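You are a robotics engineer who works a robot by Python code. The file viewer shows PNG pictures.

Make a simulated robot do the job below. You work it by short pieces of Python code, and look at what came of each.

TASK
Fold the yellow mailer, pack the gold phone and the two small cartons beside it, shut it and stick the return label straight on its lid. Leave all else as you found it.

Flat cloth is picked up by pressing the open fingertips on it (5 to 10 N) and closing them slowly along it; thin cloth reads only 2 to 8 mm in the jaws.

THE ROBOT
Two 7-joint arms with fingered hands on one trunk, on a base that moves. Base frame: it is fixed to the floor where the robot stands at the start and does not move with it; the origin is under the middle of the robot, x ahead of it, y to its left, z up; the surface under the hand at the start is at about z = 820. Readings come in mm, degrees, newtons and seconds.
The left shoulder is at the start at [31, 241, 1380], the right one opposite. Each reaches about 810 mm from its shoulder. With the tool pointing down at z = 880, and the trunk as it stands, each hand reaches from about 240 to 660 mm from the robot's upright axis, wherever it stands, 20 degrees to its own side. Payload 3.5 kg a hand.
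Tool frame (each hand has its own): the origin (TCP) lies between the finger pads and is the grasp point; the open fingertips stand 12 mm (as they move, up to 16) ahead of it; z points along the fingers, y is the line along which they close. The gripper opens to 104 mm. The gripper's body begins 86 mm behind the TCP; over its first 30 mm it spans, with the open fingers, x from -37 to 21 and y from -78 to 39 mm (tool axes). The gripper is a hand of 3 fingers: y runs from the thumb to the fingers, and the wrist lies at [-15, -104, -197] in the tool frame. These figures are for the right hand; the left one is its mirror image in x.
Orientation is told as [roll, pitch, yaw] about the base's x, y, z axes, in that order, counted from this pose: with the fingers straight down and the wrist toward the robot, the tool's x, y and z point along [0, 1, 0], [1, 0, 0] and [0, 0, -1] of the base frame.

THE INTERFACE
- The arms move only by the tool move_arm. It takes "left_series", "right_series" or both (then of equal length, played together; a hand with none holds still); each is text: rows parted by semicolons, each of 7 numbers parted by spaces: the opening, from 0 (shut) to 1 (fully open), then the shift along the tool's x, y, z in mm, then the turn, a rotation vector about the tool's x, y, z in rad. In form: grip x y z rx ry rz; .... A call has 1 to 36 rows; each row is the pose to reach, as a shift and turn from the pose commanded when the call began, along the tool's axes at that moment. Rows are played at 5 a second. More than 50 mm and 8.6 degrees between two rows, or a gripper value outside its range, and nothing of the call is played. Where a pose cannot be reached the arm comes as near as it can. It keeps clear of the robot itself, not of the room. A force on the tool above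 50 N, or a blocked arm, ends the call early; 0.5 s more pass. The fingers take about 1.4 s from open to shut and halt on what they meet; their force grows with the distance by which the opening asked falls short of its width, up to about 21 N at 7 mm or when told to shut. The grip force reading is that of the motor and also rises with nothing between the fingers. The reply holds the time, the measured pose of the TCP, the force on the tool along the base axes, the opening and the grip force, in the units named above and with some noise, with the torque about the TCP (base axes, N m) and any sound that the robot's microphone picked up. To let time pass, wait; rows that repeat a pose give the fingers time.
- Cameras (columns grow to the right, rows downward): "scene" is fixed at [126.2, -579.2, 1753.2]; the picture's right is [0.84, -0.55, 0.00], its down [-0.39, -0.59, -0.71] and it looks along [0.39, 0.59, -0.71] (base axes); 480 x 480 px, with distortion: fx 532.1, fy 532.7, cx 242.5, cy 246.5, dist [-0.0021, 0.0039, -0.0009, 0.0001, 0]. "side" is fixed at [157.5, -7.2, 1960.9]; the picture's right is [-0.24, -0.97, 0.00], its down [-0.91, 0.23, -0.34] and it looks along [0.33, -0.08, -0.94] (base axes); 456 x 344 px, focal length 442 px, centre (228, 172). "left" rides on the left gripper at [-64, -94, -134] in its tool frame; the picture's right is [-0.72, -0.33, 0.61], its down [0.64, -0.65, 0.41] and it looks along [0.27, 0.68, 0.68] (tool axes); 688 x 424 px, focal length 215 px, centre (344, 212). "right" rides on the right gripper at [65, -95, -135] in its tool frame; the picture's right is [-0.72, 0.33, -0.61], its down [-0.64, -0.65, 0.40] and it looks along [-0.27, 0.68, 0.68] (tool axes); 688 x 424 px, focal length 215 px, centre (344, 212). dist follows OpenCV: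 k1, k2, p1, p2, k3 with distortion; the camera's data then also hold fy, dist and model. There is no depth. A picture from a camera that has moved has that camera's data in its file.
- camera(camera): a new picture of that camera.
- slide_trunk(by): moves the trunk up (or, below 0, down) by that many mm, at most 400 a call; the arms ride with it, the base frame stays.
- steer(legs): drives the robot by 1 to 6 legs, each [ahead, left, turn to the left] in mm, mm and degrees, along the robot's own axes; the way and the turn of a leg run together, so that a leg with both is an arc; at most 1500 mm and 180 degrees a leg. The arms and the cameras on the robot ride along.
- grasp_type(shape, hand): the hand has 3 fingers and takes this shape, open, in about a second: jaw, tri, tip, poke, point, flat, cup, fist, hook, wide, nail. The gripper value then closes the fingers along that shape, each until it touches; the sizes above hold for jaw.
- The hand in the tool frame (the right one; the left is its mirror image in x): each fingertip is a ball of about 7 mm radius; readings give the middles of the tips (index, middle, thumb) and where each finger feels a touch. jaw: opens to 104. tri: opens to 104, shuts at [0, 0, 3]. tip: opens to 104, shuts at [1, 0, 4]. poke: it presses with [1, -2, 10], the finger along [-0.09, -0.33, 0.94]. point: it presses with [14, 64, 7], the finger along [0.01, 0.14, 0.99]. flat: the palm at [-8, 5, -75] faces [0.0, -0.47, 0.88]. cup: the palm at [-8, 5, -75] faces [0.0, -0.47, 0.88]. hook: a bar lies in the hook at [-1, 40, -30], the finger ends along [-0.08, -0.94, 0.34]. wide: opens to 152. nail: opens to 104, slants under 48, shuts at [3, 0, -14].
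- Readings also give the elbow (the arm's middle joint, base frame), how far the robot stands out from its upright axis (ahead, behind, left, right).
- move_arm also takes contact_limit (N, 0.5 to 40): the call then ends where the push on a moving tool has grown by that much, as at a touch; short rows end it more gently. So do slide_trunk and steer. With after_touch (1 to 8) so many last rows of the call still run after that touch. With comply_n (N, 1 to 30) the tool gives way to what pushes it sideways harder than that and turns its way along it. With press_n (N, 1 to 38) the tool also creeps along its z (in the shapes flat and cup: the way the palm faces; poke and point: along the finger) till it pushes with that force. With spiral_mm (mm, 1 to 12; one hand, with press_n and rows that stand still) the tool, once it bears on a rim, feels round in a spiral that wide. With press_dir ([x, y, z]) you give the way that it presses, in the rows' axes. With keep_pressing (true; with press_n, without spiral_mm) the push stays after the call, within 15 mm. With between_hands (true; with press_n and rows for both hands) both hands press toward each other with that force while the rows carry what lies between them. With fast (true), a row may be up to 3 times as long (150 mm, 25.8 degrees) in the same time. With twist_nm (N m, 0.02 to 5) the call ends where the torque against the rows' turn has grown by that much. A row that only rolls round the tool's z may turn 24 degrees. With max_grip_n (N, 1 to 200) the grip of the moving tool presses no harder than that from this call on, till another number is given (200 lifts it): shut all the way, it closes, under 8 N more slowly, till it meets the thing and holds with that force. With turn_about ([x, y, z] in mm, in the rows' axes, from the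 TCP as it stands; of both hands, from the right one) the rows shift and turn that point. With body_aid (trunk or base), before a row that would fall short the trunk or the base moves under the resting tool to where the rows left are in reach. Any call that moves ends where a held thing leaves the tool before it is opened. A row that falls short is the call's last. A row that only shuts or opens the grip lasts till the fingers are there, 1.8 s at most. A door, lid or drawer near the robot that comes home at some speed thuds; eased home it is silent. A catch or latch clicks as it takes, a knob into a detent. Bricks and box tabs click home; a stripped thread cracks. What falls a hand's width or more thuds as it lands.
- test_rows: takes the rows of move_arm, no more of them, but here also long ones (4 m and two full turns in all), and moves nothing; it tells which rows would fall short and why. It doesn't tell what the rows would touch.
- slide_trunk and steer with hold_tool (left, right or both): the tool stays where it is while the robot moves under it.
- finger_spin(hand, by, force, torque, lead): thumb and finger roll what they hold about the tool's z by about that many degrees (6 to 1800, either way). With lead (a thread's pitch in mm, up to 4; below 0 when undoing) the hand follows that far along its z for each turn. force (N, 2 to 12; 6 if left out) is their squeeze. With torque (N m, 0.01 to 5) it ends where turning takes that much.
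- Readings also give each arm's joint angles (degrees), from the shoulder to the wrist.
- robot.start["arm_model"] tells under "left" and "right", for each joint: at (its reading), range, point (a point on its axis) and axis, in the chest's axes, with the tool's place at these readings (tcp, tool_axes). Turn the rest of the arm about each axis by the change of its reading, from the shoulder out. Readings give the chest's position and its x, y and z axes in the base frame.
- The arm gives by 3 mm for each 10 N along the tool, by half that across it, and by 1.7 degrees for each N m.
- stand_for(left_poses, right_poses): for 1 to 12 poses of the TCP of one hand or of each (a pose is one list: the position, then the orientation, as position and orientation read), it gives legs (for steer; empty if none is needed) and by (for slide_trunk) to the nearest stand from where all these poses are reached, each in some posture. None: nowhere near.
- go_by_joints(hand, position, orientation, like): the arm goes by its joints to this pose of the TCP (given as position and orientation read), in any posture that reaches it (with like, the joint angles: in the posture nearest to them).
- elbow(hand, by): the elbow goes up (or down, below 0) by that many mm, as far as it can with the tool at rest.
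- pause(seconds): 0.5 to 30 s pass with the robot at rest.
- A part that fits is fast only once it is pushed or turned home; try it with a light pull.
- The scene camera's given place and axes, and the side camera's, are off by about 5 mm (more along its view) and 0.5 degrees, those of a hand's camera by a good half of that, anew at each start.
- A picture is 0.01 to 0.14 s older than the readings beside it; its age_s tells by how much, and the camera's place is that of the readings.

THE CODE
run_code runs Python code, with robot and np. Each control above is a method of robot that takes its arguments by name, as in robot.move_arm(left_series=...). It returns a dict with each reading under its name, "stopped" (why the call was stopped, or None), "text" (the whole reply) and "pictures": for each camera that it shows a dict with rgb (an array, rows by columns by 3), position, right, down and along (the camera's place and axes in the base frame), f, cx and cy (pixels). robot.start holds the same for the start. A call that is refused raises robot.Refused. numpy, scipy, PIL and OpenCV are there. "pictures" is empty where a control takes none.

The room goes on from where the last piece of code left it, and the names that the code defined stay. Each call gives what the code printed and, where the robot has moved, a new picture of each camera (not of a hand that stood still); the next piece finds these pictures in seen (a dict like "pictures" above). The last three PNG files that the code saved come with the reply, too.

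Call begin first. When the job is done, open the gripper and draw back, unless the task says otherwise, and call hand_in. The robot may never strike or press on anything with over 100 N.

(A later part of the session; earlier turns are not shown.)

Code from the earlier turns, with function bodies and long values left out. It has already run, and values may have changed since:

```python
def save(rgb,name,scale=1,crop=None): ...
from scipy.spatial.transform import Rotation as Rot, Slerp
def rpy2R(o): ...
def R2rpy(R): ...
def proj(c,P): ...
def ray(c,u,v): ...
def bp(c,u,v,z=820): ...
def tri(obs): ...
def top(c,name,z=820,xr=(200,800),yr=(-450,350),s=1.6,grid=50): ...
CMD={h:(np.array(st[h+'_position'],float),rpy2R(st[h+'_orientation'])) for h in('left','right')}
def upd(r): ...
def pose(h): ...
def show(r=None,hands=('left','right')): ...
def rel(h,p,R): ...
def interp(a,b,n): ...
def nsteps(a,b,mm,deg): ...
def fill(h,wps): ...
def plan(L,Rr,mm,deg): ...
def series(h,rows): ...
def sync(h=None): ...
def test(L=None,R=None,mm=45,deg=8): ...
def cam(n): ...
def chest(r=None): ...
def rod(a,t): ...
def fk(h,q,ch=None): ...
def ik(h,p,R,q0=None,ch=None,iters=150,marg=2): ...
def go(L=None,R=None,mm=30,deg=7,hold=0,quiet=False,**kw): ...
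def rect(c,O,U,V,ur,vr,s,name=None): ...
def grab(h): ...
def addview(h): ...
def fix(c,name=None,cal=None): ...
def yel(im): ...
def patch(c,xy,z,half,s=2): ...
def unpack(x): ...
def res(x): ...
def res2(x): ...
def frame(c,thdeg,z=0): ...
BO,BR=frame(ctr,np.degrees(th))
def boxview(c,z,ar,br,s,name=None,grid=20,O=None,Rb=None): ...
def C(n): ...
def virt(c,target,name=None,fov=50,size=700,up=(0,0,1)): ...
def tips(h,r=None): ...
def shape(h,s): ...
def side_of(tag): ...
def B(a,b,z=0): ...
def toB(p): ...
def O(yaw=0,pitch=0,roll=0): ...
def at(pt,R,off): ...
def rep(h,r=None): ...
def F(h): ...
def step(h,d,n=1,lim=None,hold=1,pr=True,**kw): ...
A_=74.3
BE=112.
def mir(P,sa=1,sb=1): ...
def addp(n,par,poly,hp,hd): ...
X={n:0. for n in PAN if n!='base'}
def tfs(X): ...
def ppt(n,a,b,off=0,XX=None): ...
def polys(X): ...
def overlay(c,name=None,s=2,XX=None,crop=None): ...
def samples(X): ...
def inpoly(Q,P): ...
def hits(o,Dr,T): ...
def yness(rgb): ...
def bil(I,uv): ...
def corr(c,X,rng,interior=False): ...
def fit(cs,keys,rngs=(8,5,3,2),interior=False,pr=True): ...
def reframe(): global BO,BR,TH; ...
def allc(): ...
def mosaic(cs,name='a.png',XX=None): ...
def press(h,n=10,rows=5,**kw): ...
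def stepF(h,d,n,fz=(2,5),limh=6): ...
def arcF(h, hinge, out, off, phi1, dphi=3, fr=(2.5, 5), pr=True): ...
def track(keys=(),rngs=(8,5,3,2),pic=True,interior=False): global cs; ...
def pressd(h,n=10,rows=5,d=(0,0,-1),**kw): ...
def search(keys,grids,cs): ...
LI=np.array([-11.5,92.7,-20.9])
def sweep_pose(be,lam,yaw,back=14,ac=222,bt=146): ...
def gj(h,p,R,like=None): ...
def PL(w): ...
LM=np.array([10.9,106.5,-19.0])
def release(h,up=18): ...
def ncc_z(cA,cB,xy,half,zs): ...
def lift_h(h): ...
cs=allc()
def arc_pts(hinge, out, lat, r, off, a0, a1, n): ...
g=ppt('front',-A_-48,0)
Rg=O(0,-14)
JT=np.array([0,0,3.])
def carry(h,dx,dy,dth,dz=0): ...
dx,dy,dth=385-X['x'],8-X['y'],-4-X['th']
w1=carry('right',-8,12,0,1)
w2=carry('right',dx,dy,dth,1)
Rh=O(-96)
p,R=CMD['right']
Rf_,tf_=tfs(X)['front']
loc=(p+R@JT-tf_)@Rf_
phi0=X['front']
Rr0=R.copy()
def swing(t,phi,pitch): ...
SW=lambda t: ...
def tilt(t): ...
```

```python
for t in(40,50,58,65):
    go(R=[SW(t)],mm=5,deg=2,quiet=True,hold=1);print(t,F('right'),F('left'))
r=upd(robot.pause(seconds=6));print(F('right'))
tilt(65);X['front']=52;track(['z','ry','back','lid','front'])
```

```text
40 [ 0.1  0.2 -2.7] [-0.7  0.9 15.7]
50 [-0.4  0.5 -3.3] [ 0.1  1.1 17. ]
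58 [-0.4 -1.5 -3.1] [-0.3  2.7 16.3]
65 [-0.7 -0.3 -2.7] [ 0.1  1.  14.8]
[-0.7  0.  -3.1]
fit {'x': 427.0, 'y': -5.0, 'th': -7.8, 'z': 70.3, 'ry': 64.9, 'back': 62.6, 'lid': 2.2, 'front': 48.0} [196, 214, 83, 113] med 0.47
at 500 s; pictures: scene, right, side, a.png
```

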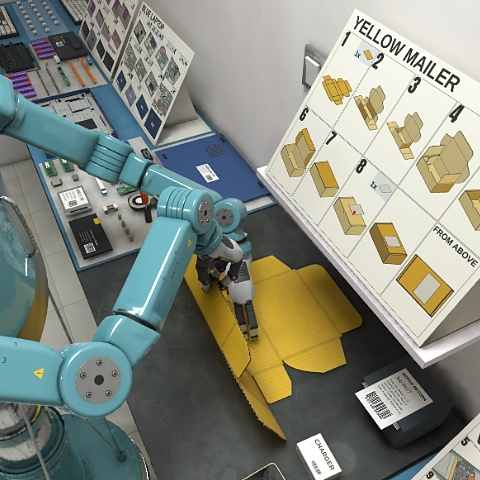

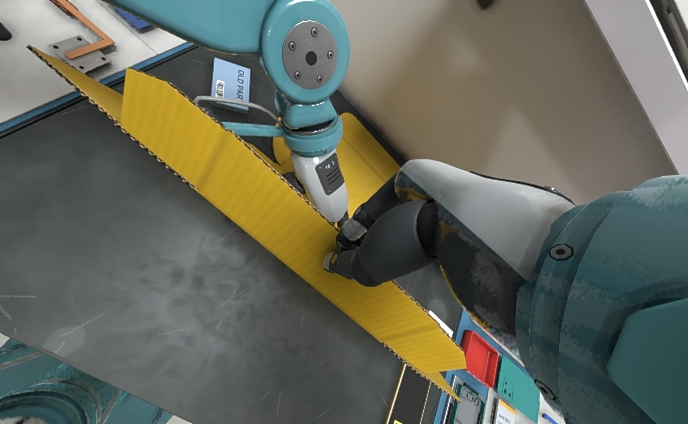

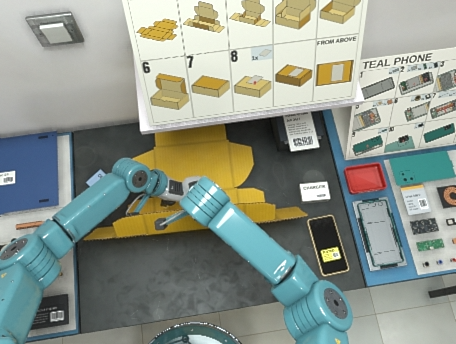

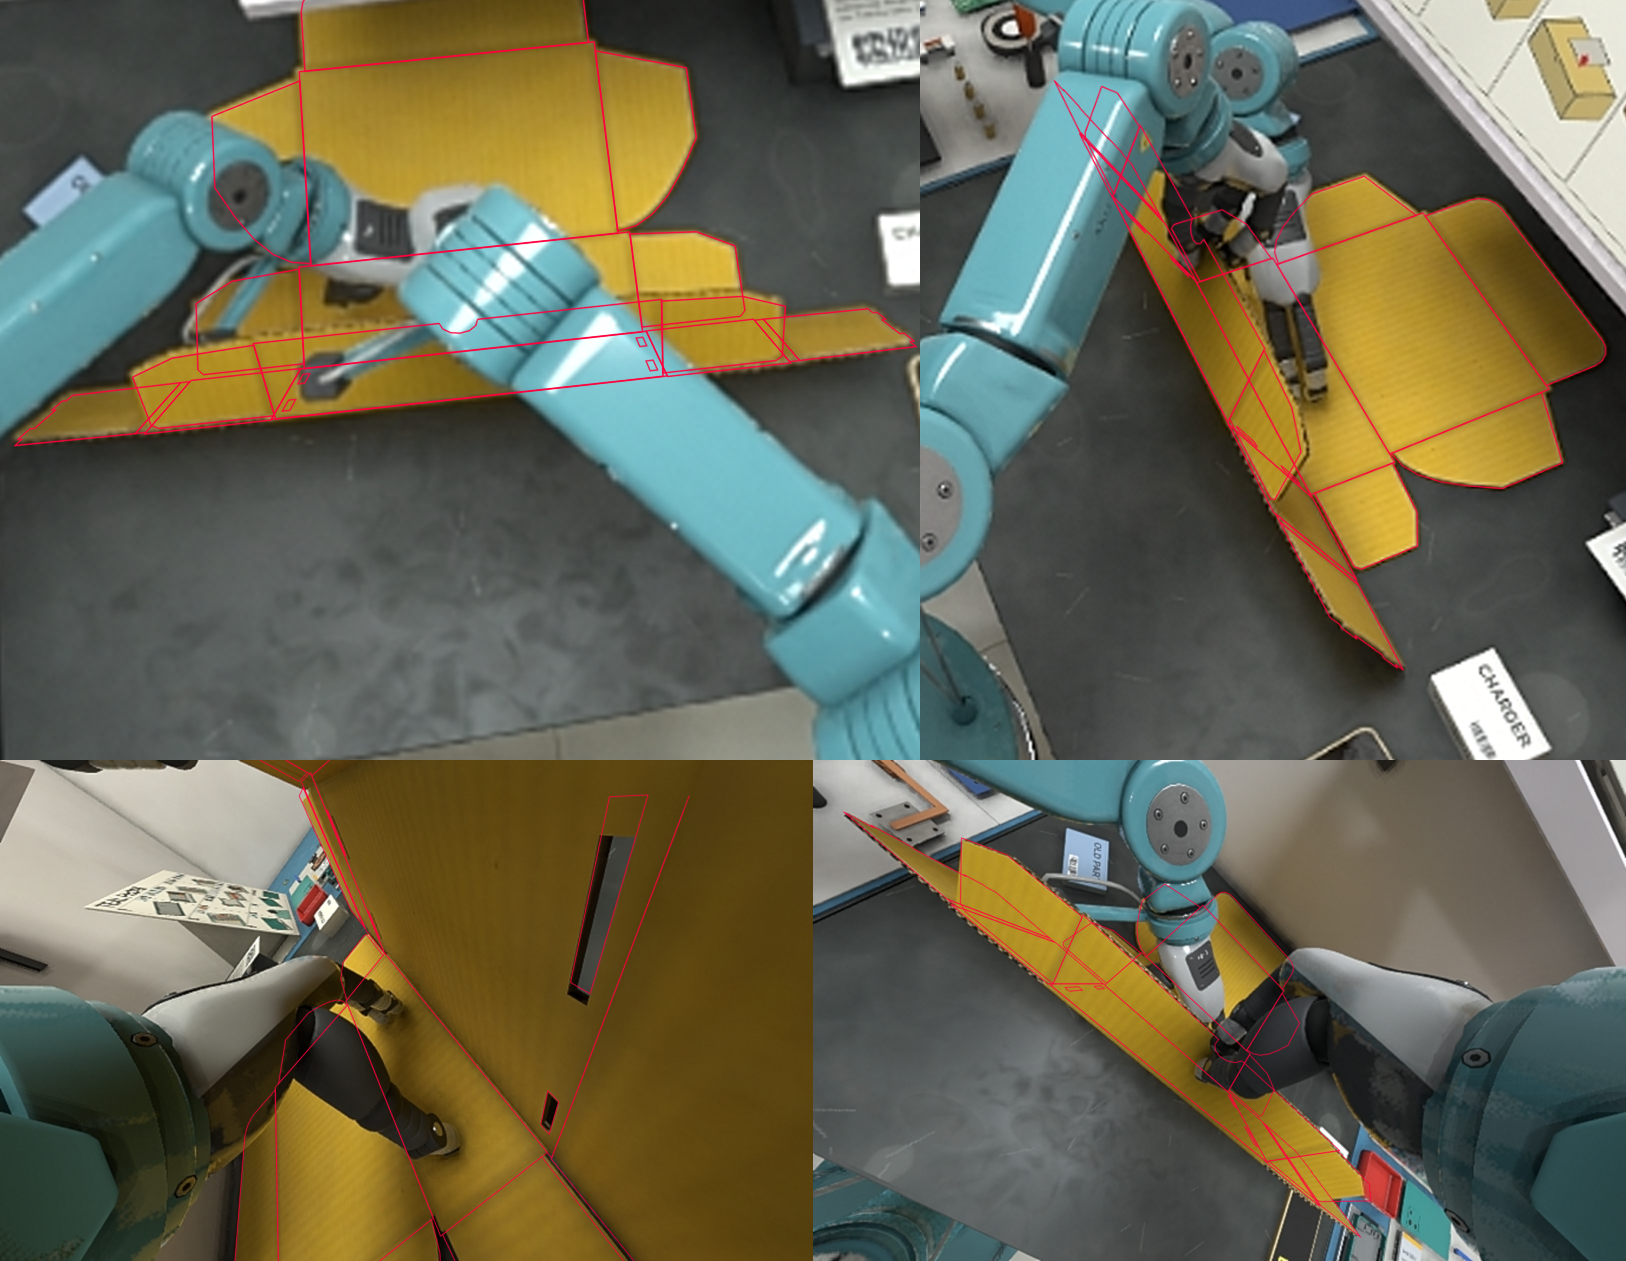

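```python
for t in(55,45,40):
    go(R=[SW(t)],mm=5,deg=2,quiet=True,hold=1);print(t,F('right'),F('left'))
release('left',30)
go(L=[(B(130,120,110),O(-92)),(B(140,290,130),O(-80))],quiet=True)
for t in(30,20,10,0):
    go(R=[SW(t)],mm=5,deg=2,quiet=True,hold=1);print(t,F('right'))
tilt(0);X.update(back=36,front=60,lid=0);track(['z','ry','back','lid','front'],(20,15,12,8,5,3,2))
```

```text
55 [ 0.3 -1.4 -0.9] [ 0.1 -0.1 15.6]
45 [ 0.2  0.2 -1. ] [-0.6  0.  15.2]
40 [ 1.3  2.  -0.4] [-0.2 -0.2 16. ]
  !! right off by 3.5 mm 0.1 deg [ 1.2 -3.1  1.1]
30 [-0.8 -0.6  0.5]
20 [-0.4 -0.4 -0.7]
  !! right off by 4.0 mm 0.4 deg [ 2.5 -2.3  2.1]
10 [-0.9 -0.1  0.7]
0 [-1.2 -1.   1.8]
fit {'x': 382.9, 'y': 9.2, 'th': -4.3, 'z': -0.7, 'ry': -0.6, 'back': 40.0, 'lid': -4.0, 'front': 68.5} [217, 273, 235, 159] med 0.43
at 520 s; pictures: scene, right, left, side, a.png
```

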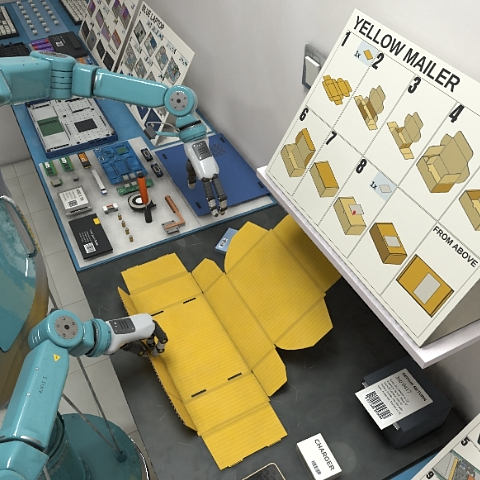

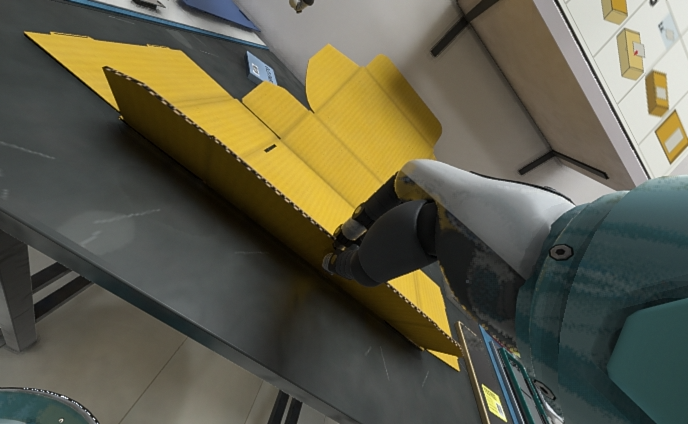

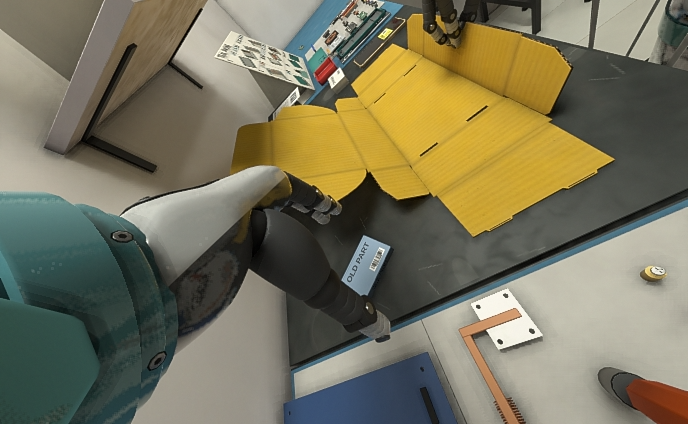

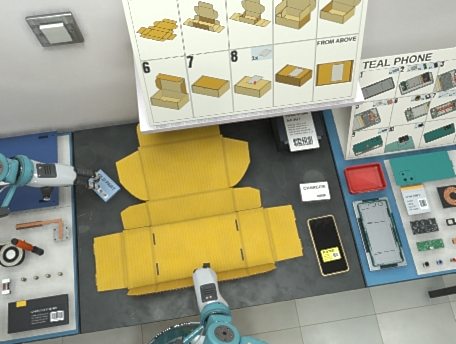

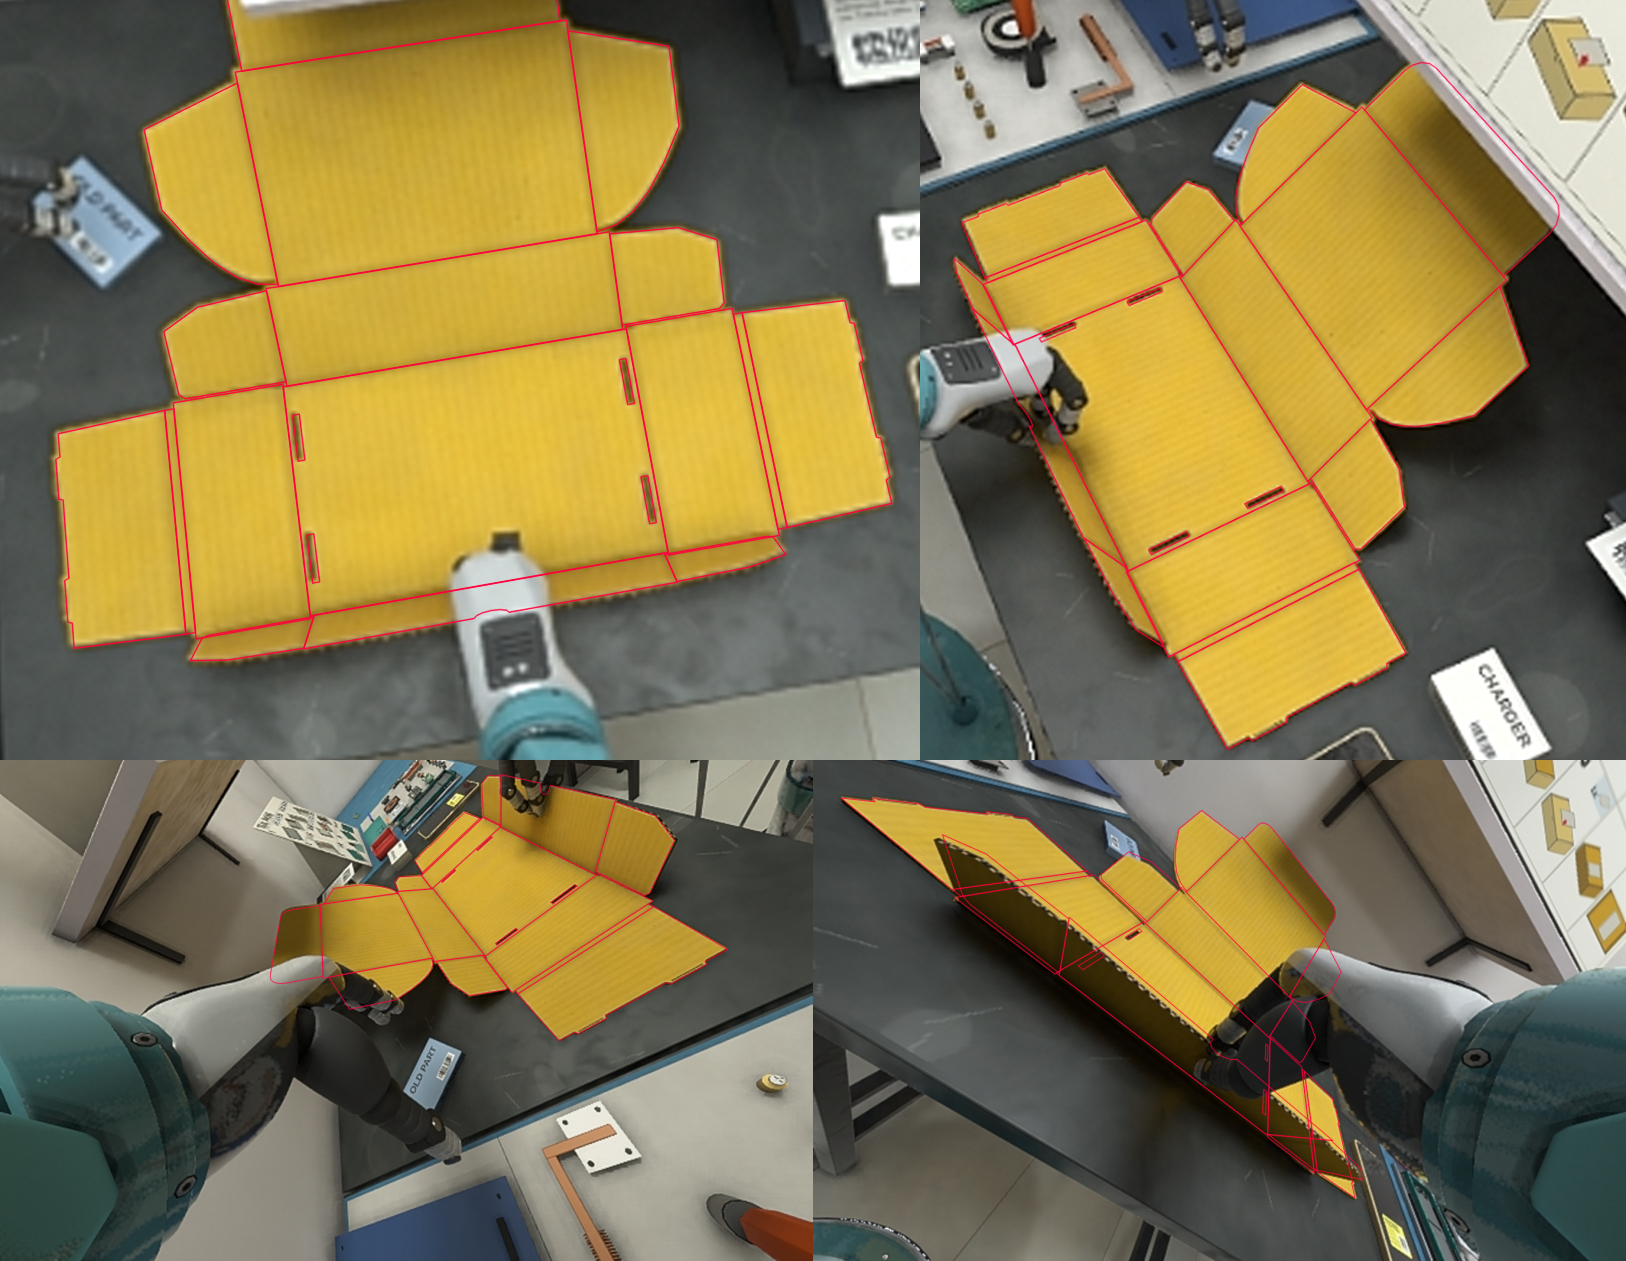

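```python
X.update(z=0,ry=0);fit(cs,['x','y','th','back','lid','front']);reframe()
go(R=[(None,None,0.35)],quiet=True,hold=2,max_grip_n=200)
p,R=CMD['right']
go(R=[(p+R@[0,0,-50],),(B(-60,-20,125),O(20,-5))],mm=15,quiet=True)
shape('left','flat')
X['front']=60;track(['back','lid','front'],pic=False);reframe()
LT=np.array([-41.5,56.8,-46.4])
def push_back(be,yaw,pitch=-12,gap=9,ac=197,bt=112,lam=2):
    XX=dict(X);XX.update(back=be,lid=lam,rx=0,ry=0,z=0);Rr=O(yaw,pitch)
    return (at(ppt('lid',ac,bt,-gap,XX),Rr,LT),Rr)
r=upd(robot.slide_trunk(by=-40,hold_tool='both'));sync();print(r['chest position'],r['stopped'])
WB=[push_back(38,-80,gap=30,bt=230,lam=-3),push_back(38,-80,gap=30,lam=-3)]+[push_back(be,yw) for be,yw in((40,-82),(55,-88),(70,-95),(90,-100),(105,-100),(118,-100))]
test(L=WB)
Rh=O(88,0,-24)
test(R=[(B(-20,-30,125),O(60)),(B(-25,-30,70),Rh),(B(-17,-30,13),Rh)])
for w in WB[:3]: print(toB(w[0]),[toB(w[0]+w[1]@v) for v in(LI,LM,LT,np.array([-64,-94,-134]),np.array([15,-104,-197]))])
```

```text
fit {'x': 383.5, 'y': 9.3, 'th': -4.4, 'back': 41.3, 'lid': -4.7, 'front': 67.4} [216, 272, 237, 142] med 0.41
t 523.1 stopped None
  right [279.2, 11.4, 911.2] [-0.1, -13.8, -3.7] F [-0.3, 0.4, -1.2] op 37.3 gf 0.0
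  >> ["right hand out of reach, approached as far as the arm can: row 4 (row 4: the arm would meet the robot's body; short by 7.0 mm and 0.0 degrees)"]
fit {'x': 384.0, 'y': 9.5, 'th': -4.5, 'back': 40.9, 'lid': -3.4, 'front': 64.3} [215, 269, 246, 167] med 0.37
[16.9, 139.9, 1317.8] None
every row is in reach
left fingertips at the last pose, as now bent (base frame): [[434.0, 72.0, 916.0], [452.0, 54.0, 918.0], [415.0, 120.0, 934.0]]
every row is in reach
right fingertips at the last pose, as now bent (base frame): [[364.0, 6.0, 828.0], [379.0, 5.0, 835.0], [363.0, -45.0, 832.0]]
[222.7 282.4  -7.4] [array([226.4, 195.4,  32.3]), array([250.8, 185.6,  33.3]), array([189.8, 230. ,  49.8]), array([138.9, 389.3, 104.1]), array([212.7, 425.5, 163.7])]
[222.7 164.4  -7.4] [array([226.4,  77.4,  32.3]), array([250.8,  67.6,  33.3]), array([189.8, 112. ,  49.8]), array([138.9, 271.3, 104.1]), array([212.7, 307.5, 163.7])]
[207.8 163.2  17.3] [array([208.5,  76.2,  57.1]), array([232.6,  65.5,  58.1]), array([173.1, 112. ,  74.5]), array([127.8, 273. , 128.9]), array([202.8, 306.6, 188.4])]
at 525 s; pictures: scene, right, left, side
```

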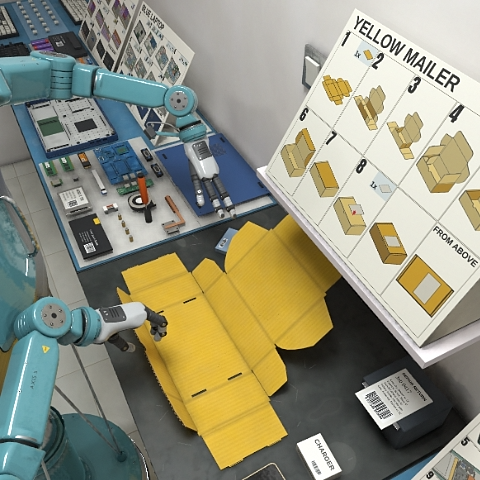

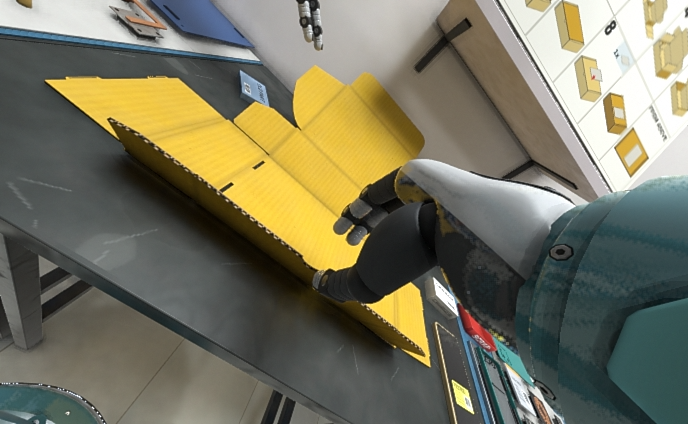

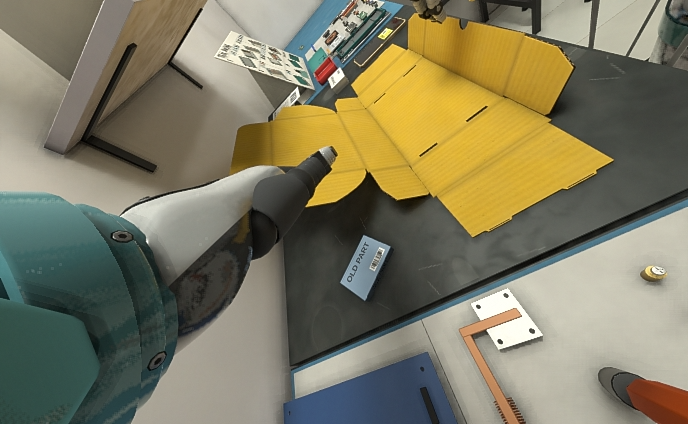

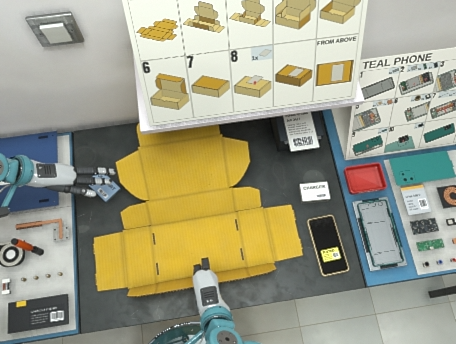

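```python
go(R=[(B(-70,-10,110),O(10,-5)),(B(-20,-30,125),O(60),1.0),(B(-25,-30,70),Rh),(B(-17,-30,20),Rh)],quiet=True,hold=1)
pressd('right',16,10)
track(['back','lid','front'],pic=False);reframe()
WB=[push_back(38,-80,gap=30,bt=235,lam=-3),push_back(38,-80,gap=30,lam=-3)]
go(L=[(WB[0][0]+[0,0,50],WB[0][1])]+WB,mm=12,quiet=True,hold=1);rep('left')
go(L=[push_back(be,yw) for be,yw in((40,-82),(55,-88),(70,-95))],mm=5,deg=2,quiet=True,hold=1);rep('left');rep('right')
X.update(back=70,lid=2);track(['back','lid','front','dustL','z','ry'],(15,12,8,5,3,2))
```

```text
right tcp [-14.6 -29.4  11. ] tips [[-16.4, 31.6, 7.3], [-0.2, 28.7, 13.8], [-17.4, -90.2, 8.6]] F [-0.6 -1.4 16.3] op 104.1 {'right_mean force': [-2.05, -1.65, 12.16], 'right_touch': [[9.3, 65.6, 6.1], None, [2.7, -64.7, 6.1]]}
fit {'x': 385.0, 'y': 9.6, 'th': -4.5, 'back': 41.2, 'lid': -3.3, 'front': 64.0} [206, 280, 243, 46] med 0.33
t 535.0 stopped None
  left [628.7, 279.6, 819.5] [0.2, -12.1, -84.7] F [-0.8, 0.1, 0.0] op 0.0 gf 0.0
  >> ['left hand out of reach, approached as far as the arm can: row 15 (row 15: the arm is stretched; short by 5.0 mm and 0.0 degrees)']
left tcp [221.8 288.3  -1. ] tips [[226.6, 201.6, 38.6], [248.9, 192.3, 40.3], [189.8, 236.1, 56.2]] F [-0.8  0.   0. ] op 0.0 {}
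left tcp [167.2 153.   56.6] tips [[150.3, 67.7, 95.8], [169.6, 53.0, 97.3], [124.7, 110.4, 114.0]] F [0.9 1.3 0.1] op 0.0 {'left_touch': [None, None, [-47.3, 62.2, -48.0]]}
right tcp [-14.5 -25.1  13.4] tips [[-16.0, 31.4, 8.5], [-0.8, 33.1, 16.5], [-17.4, -81.1, 12.1]] F [-0.4  2.6 16.2] op 90.2 {'right_touch': [[9.6, 61.4, 8.9], None, [3.7, -62.9, 7.6]]}
fit {'x': 384.5, 'y': 9.3, 'th': -4.5, 'back': 70.1, 'lid': 0.7, 'front': 64.1, 'dustL': 1.9, 'z': 0.3, 'ry': -0.4} [229, 302, 212, 51] med 0.27
at 547 s; pictures: scene, right, left, side, a.png
```

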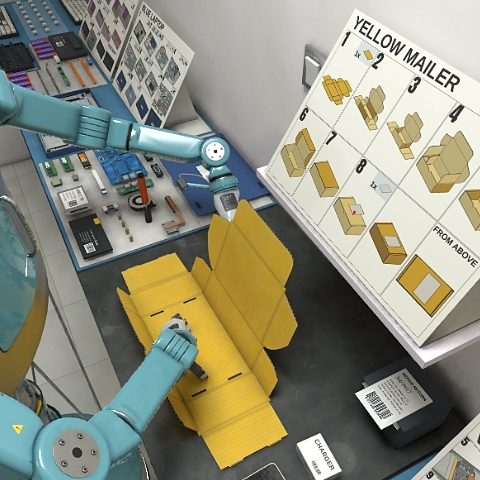

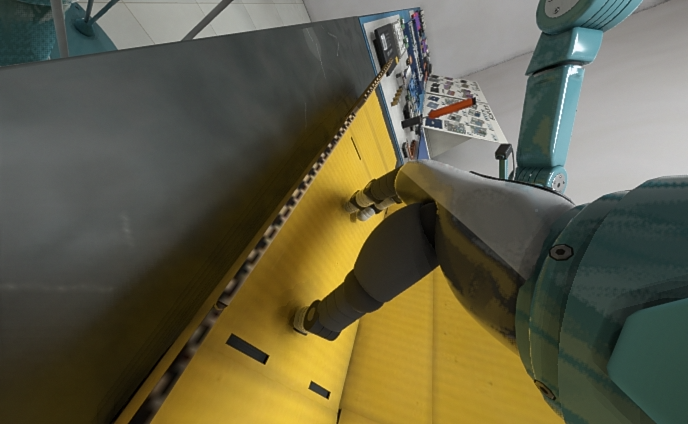

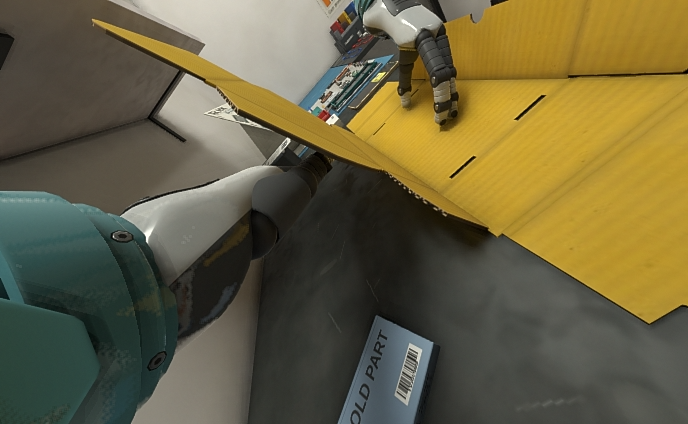

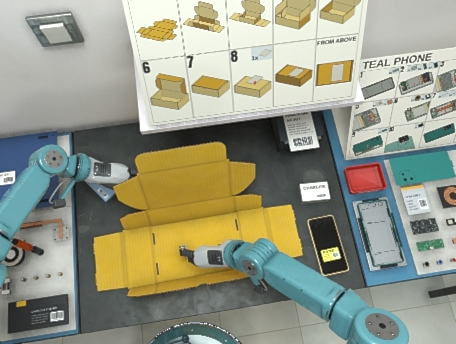

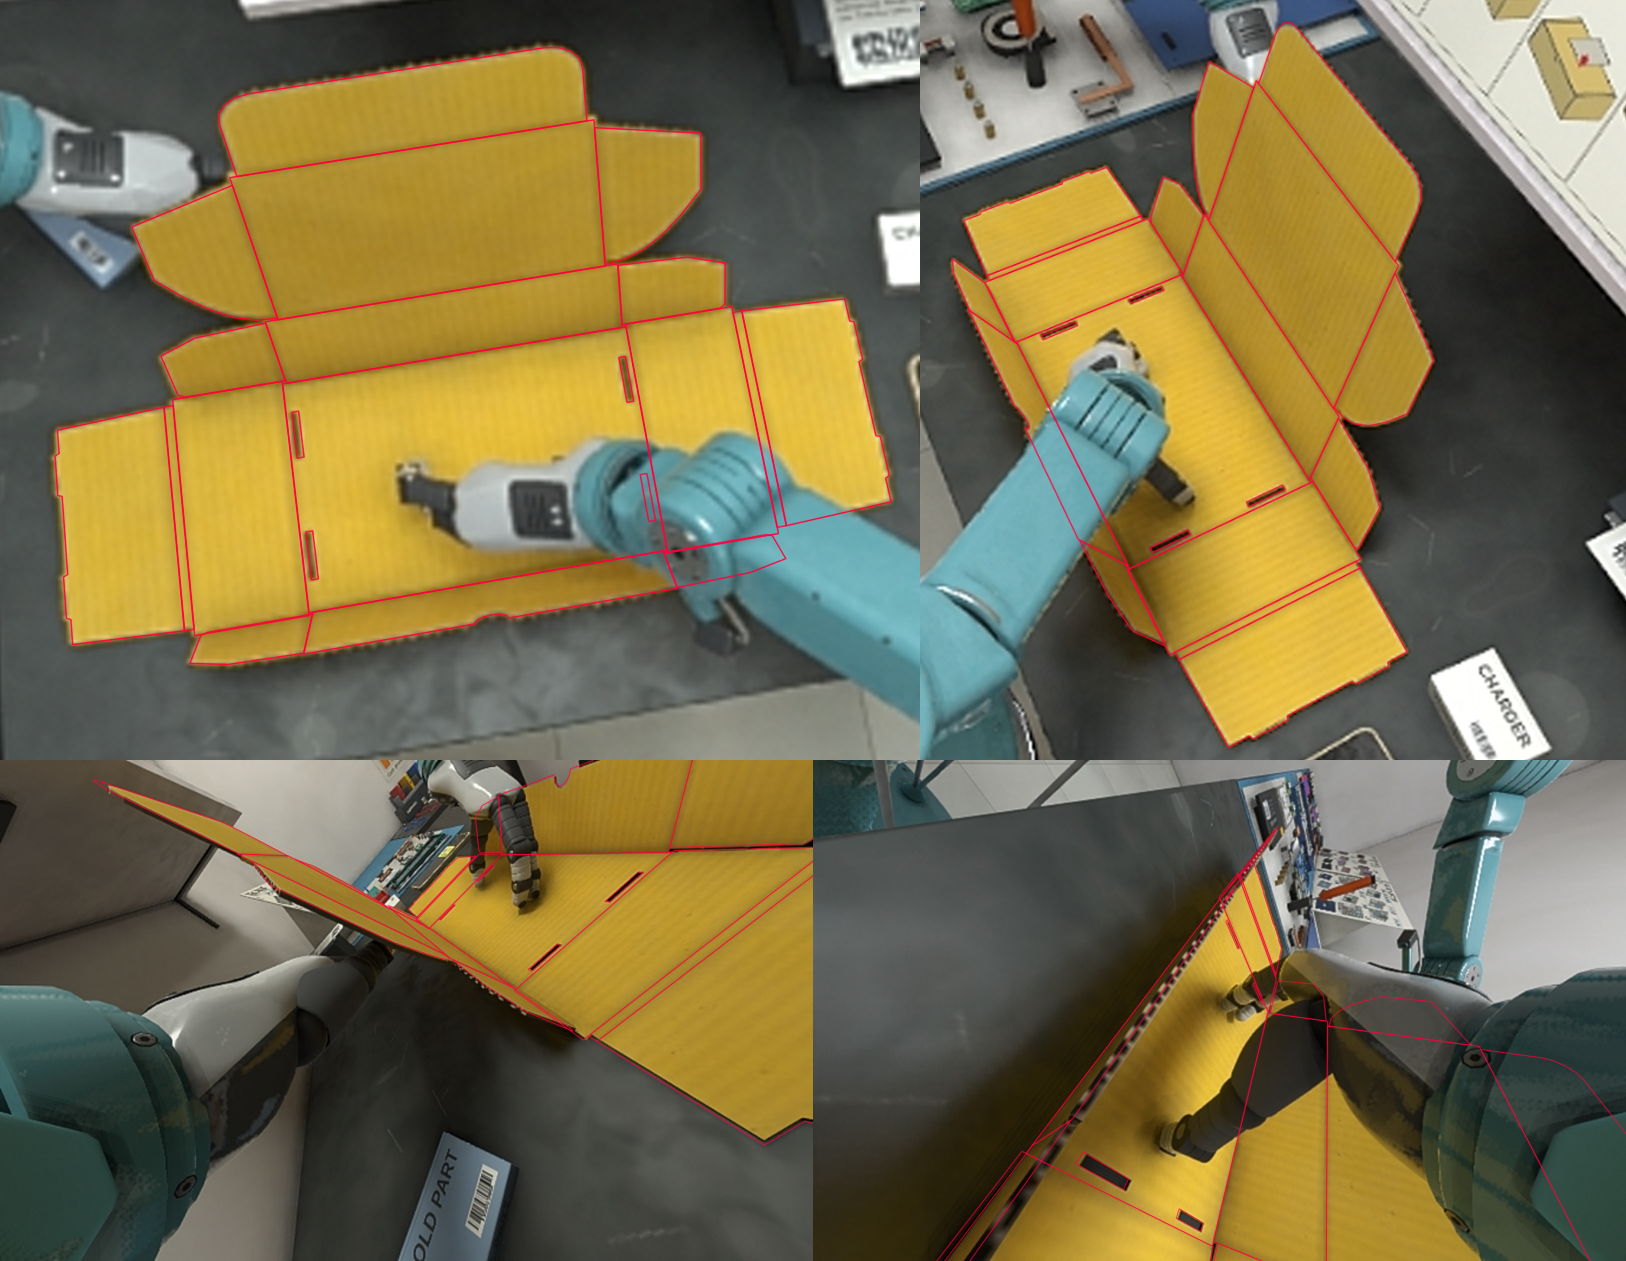

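```python
_go2=go
def go(*a,ok=False,**k):
    r=_go2(*a,**k)
    if r['short'] and not ok: raise RuntimeError('fell short')
    return r
go(L=[push_back(be,yw) for be,yw in((80,-98),(90,-100),(103,-100),(116,-100))],mm=5,deg=2,quiet=True,hold=1);rep('left');rep('right')
X.update(back=116,lid=2,z=0,ry=0);track(['back','lid','front','dustL','z','ry'],(15,12,8,5,3,2))
upd(robot.pause(seconds=5));rep('left')
go(L=[push_back(be,yw) for be,yw in((103,-100),(90,-100),(78,-98))],mm=5,deg=2,quiet=True,hold=3);rep('left')
X.update(back=95,lid=2,z=0,ry=0);cs=allc();fit(cs,['x','y','th','back','lid','front','dustL'],(15,12,8,5,3,2));mosaic(cs,'b.png')
```

```text
!! left off by 3.1 mm 0.3 deg [-0.9 -2.8  0.7]
left tcp [ 74.6 146.8  58.2] tips [[48.1, 61.7, 101.3], [68.1, 47.2, 99.4], [34.3, 104.7, 116.6]] F [2.2 0.4 0.5] op 0.0 {'left_touch': [None, None, [-37.5, 61.5, -38.6]]}
right tcp [-14.4 -25.1  13.6] tips [[-15.9, 30.7, 8.5], [-0.6, 33.1, 16.8], [-17.5, -82.2, 10.8]] F [ 0.1  3.3 16.3] op 90.2 {'right_touch': [[9.9, 61.2, 9.3], None, [5.2, -61.8, 7.9]]}
fit {'x': 383.6, 'y': 9.0, 'th': -4.4, 'back': 115.6, 'lid': 1.1, 'front': 65.0, 'dustL': -2.1, 'z': 2.3, 'ry': -0.4} [207, 272, 213, 79] med 0.38
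left tcp [ 74.5 146.9  58.3] tips [[47.9, 62.0, 101.6], [67.9, 47.4, 99.7], [31.6, 106.2, 117.0]] F [0.3 0.7 0.1] op 0.0 {'left_mean force': [0.93, 1.02, 0.76], 'left_touch': [None, None, [-41.6, 60.8, -39.3]]}
left tcp [152.1 150.   61.6] tips [[128.2, 64.0, 104.4], [148.6, 50.1, 102.5], [106.4, 110.1, 119.1]] F [-0.2  0.9  0.1] op 0.0 {'left_mean force': [0.2, 0.08, -0.27]}
fit {'x': 384.6, 'y': 10.1, 'th': -4.5, 'back': 87.8, 'lid': -0.4, 'front': 63.6, 'dustL': 0.4} [223, 295, 155, 74] med 0.28
at 571 s; pictures: scene, left, side, a.png, b.png
```

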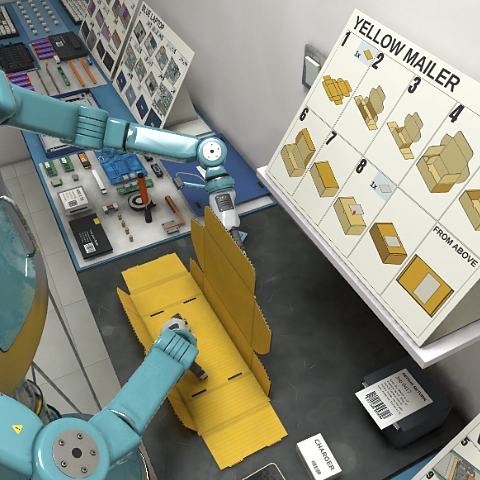

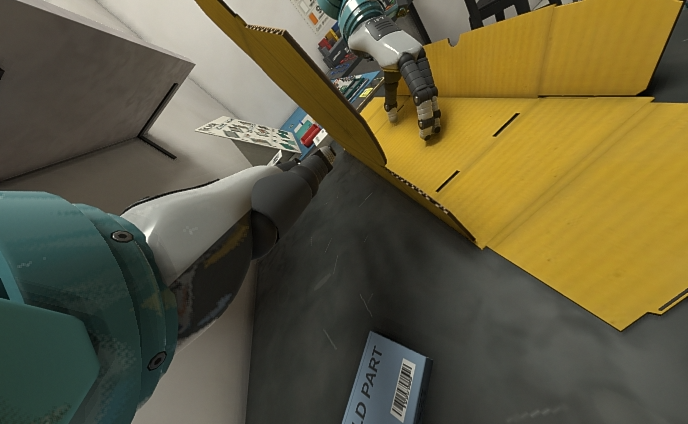

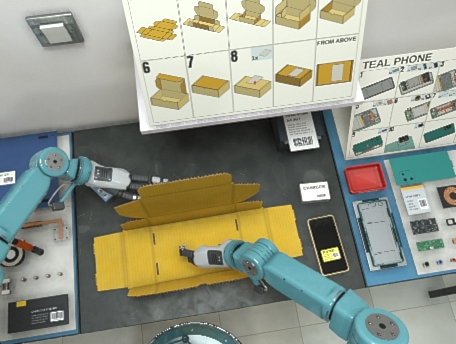

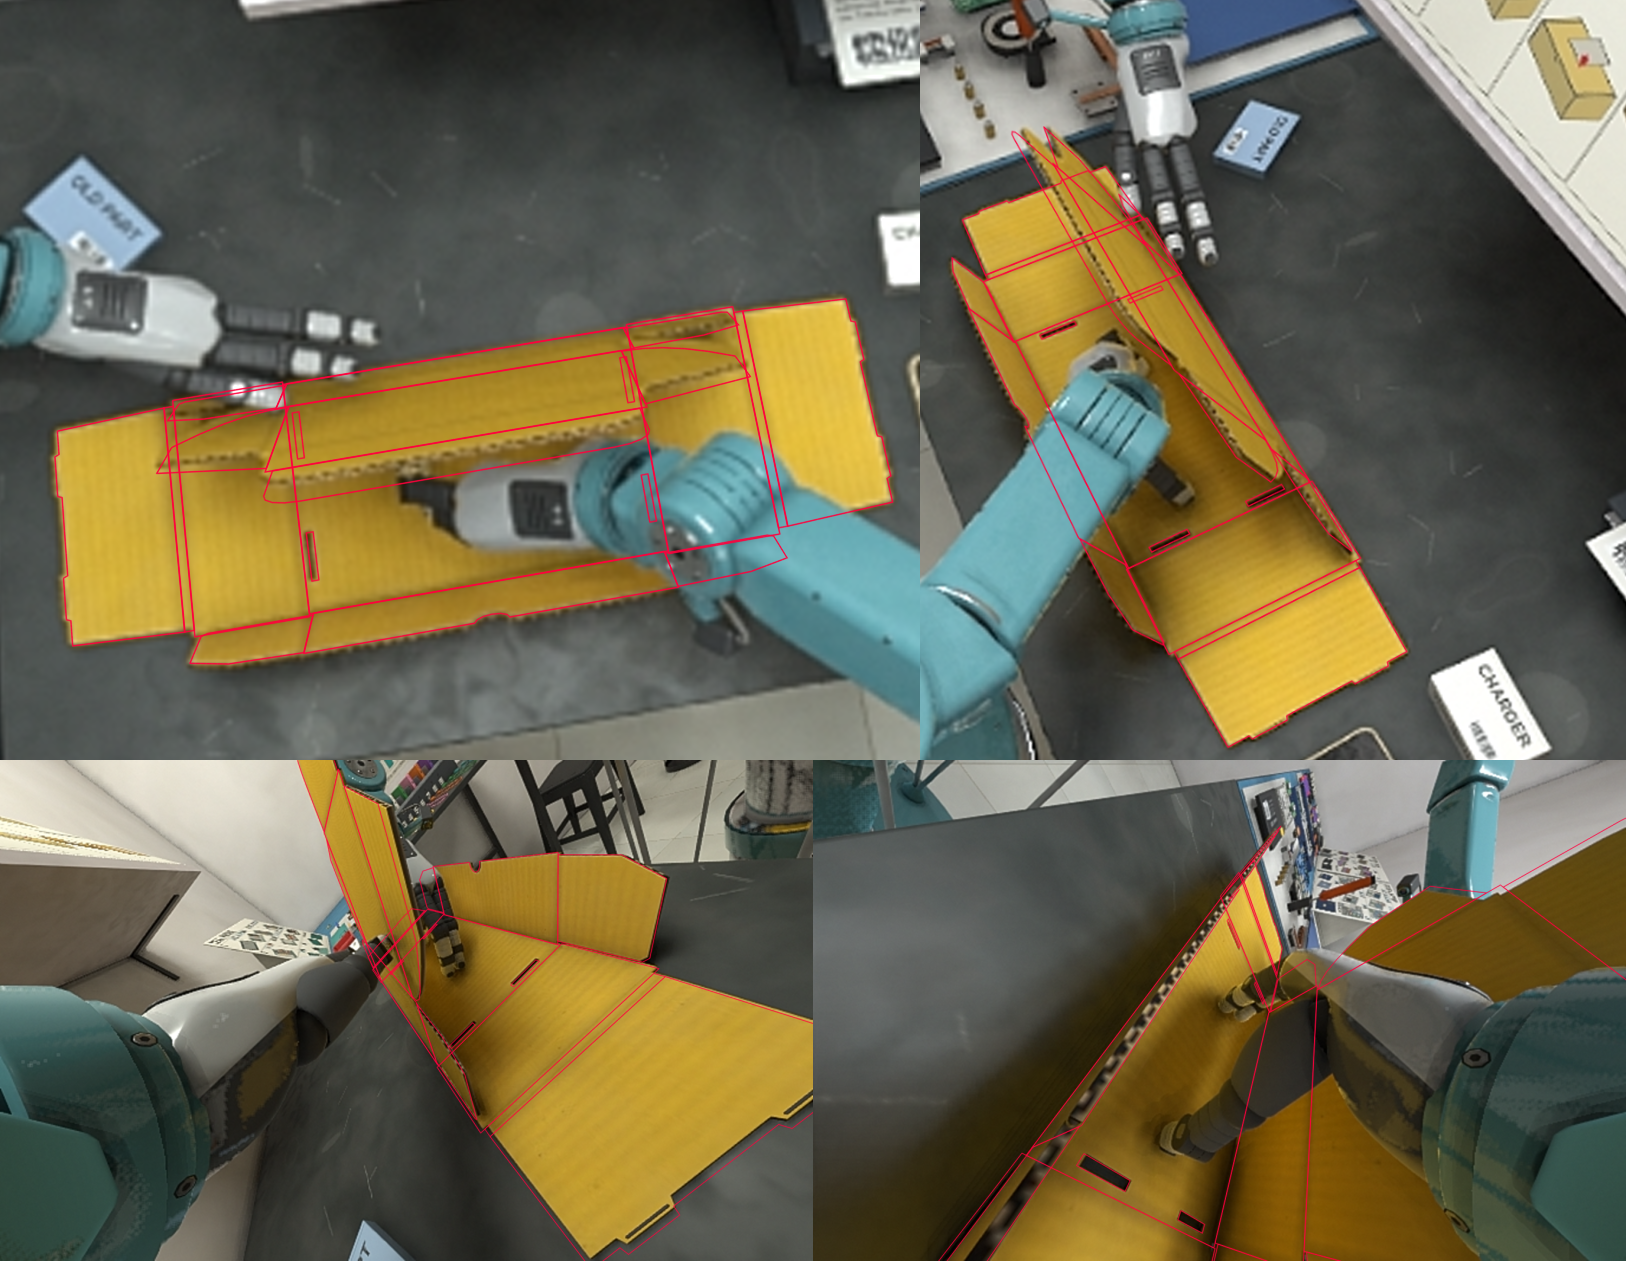

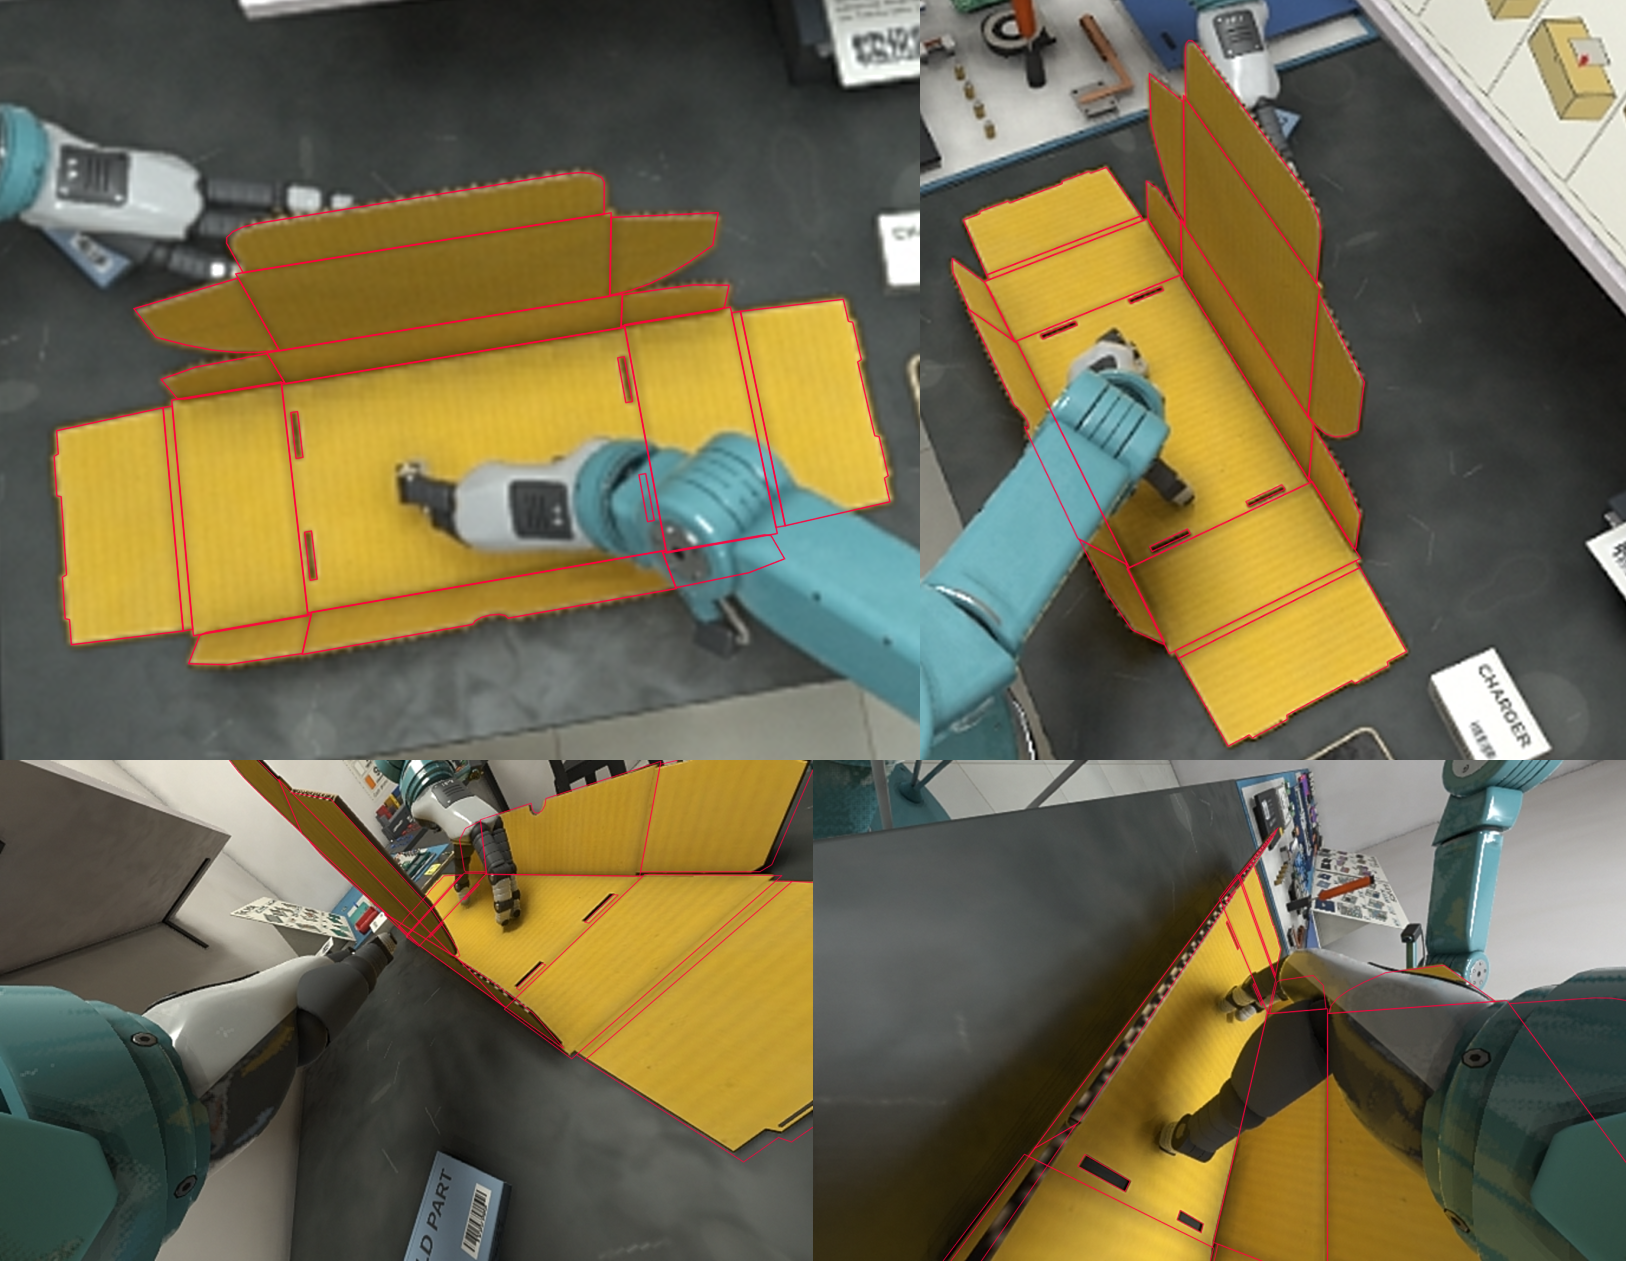

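```python
reframe()
RI=np.array([11.5,92.7,-20.9]);RM=np.array([-10.9,106.,-19.0]);RT=np.array([41.,57.,-46.5])
def ear_pose(ear,psi,r,z,Rr,balls,gap=8.3):
    # balls[0] sits at radius r; shift along the normal so that none goes through
    sa=1 if ear[1]=='B' else -1;sb=1 if ear[2]=='L' else -1
    XX=dict(X);XX[ear]=psi;XX.update(z=0,rx=0,ry=0);XX['back' if sa>0 else 'front']=90
    Rp,tp=tfs(XX)[ear];n=Rp[:,2];q=ppt(ear,sa*(A_+z),sb*(BE+r),-gap,XX)
    p=at(q,Rr,balls[0]);d=max((Rr@(b-balls[0]))@n for b in balls)
    return (p-n*d,Rr)
Rl=O(-92,-10)
EP=lambda psi,r=52,**k: ear_pose('eBL',psi,r,36,Rl,[LI,LM],**k)
w0=[(at(B(118,235,100),Rl,LI),Rl),(at(B(105,200,45),Rl,LI),Rl),EP(0,gap=20)]
w=[EP(ps,52+ps*0.05) for ps in np.arange(0,112,10)]+[EP(112,57)]
test(L=w0+w[::3])
go(L=w0,mm=15,quiet=True);go(L=w[:7],mm=4,quiet=True,hold=1);rep('left')
X['eBL']=58;track(['back','lid','eBL'],(12,8,5,3,2),interior=True)
```

```text
every row is in reach
left fingertips at the last pose, as now bent (base frame): [[403.0, 123.0, 861.0], [424.0, 110.0, 858.0], [379.0, 168.0, 877.0]]
  !! left off by 6.4 mm 6.1 deg [ 0.4 -5.   4. ]
left tcp [ 46.4 234.2   1.5] tips [[30.3, 143.7, 45.5], [53.3, 133.2, 39.1], [4.8, 187.7, 57.1]] F [ 1.   1.5 -1.1] op 96.2 {'left_touch': [[-16.7, 104.9, -25.7], None, None]}
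fit {'x': 384.6, 'y': 9.9, 'th': -4.4, 'back': 94.3, 'lid': -2.3, 'eBL': 65.8} [276, 388, 283, 152] med 0.39
at 586 s; pictures: scene, left, side, a.png
```

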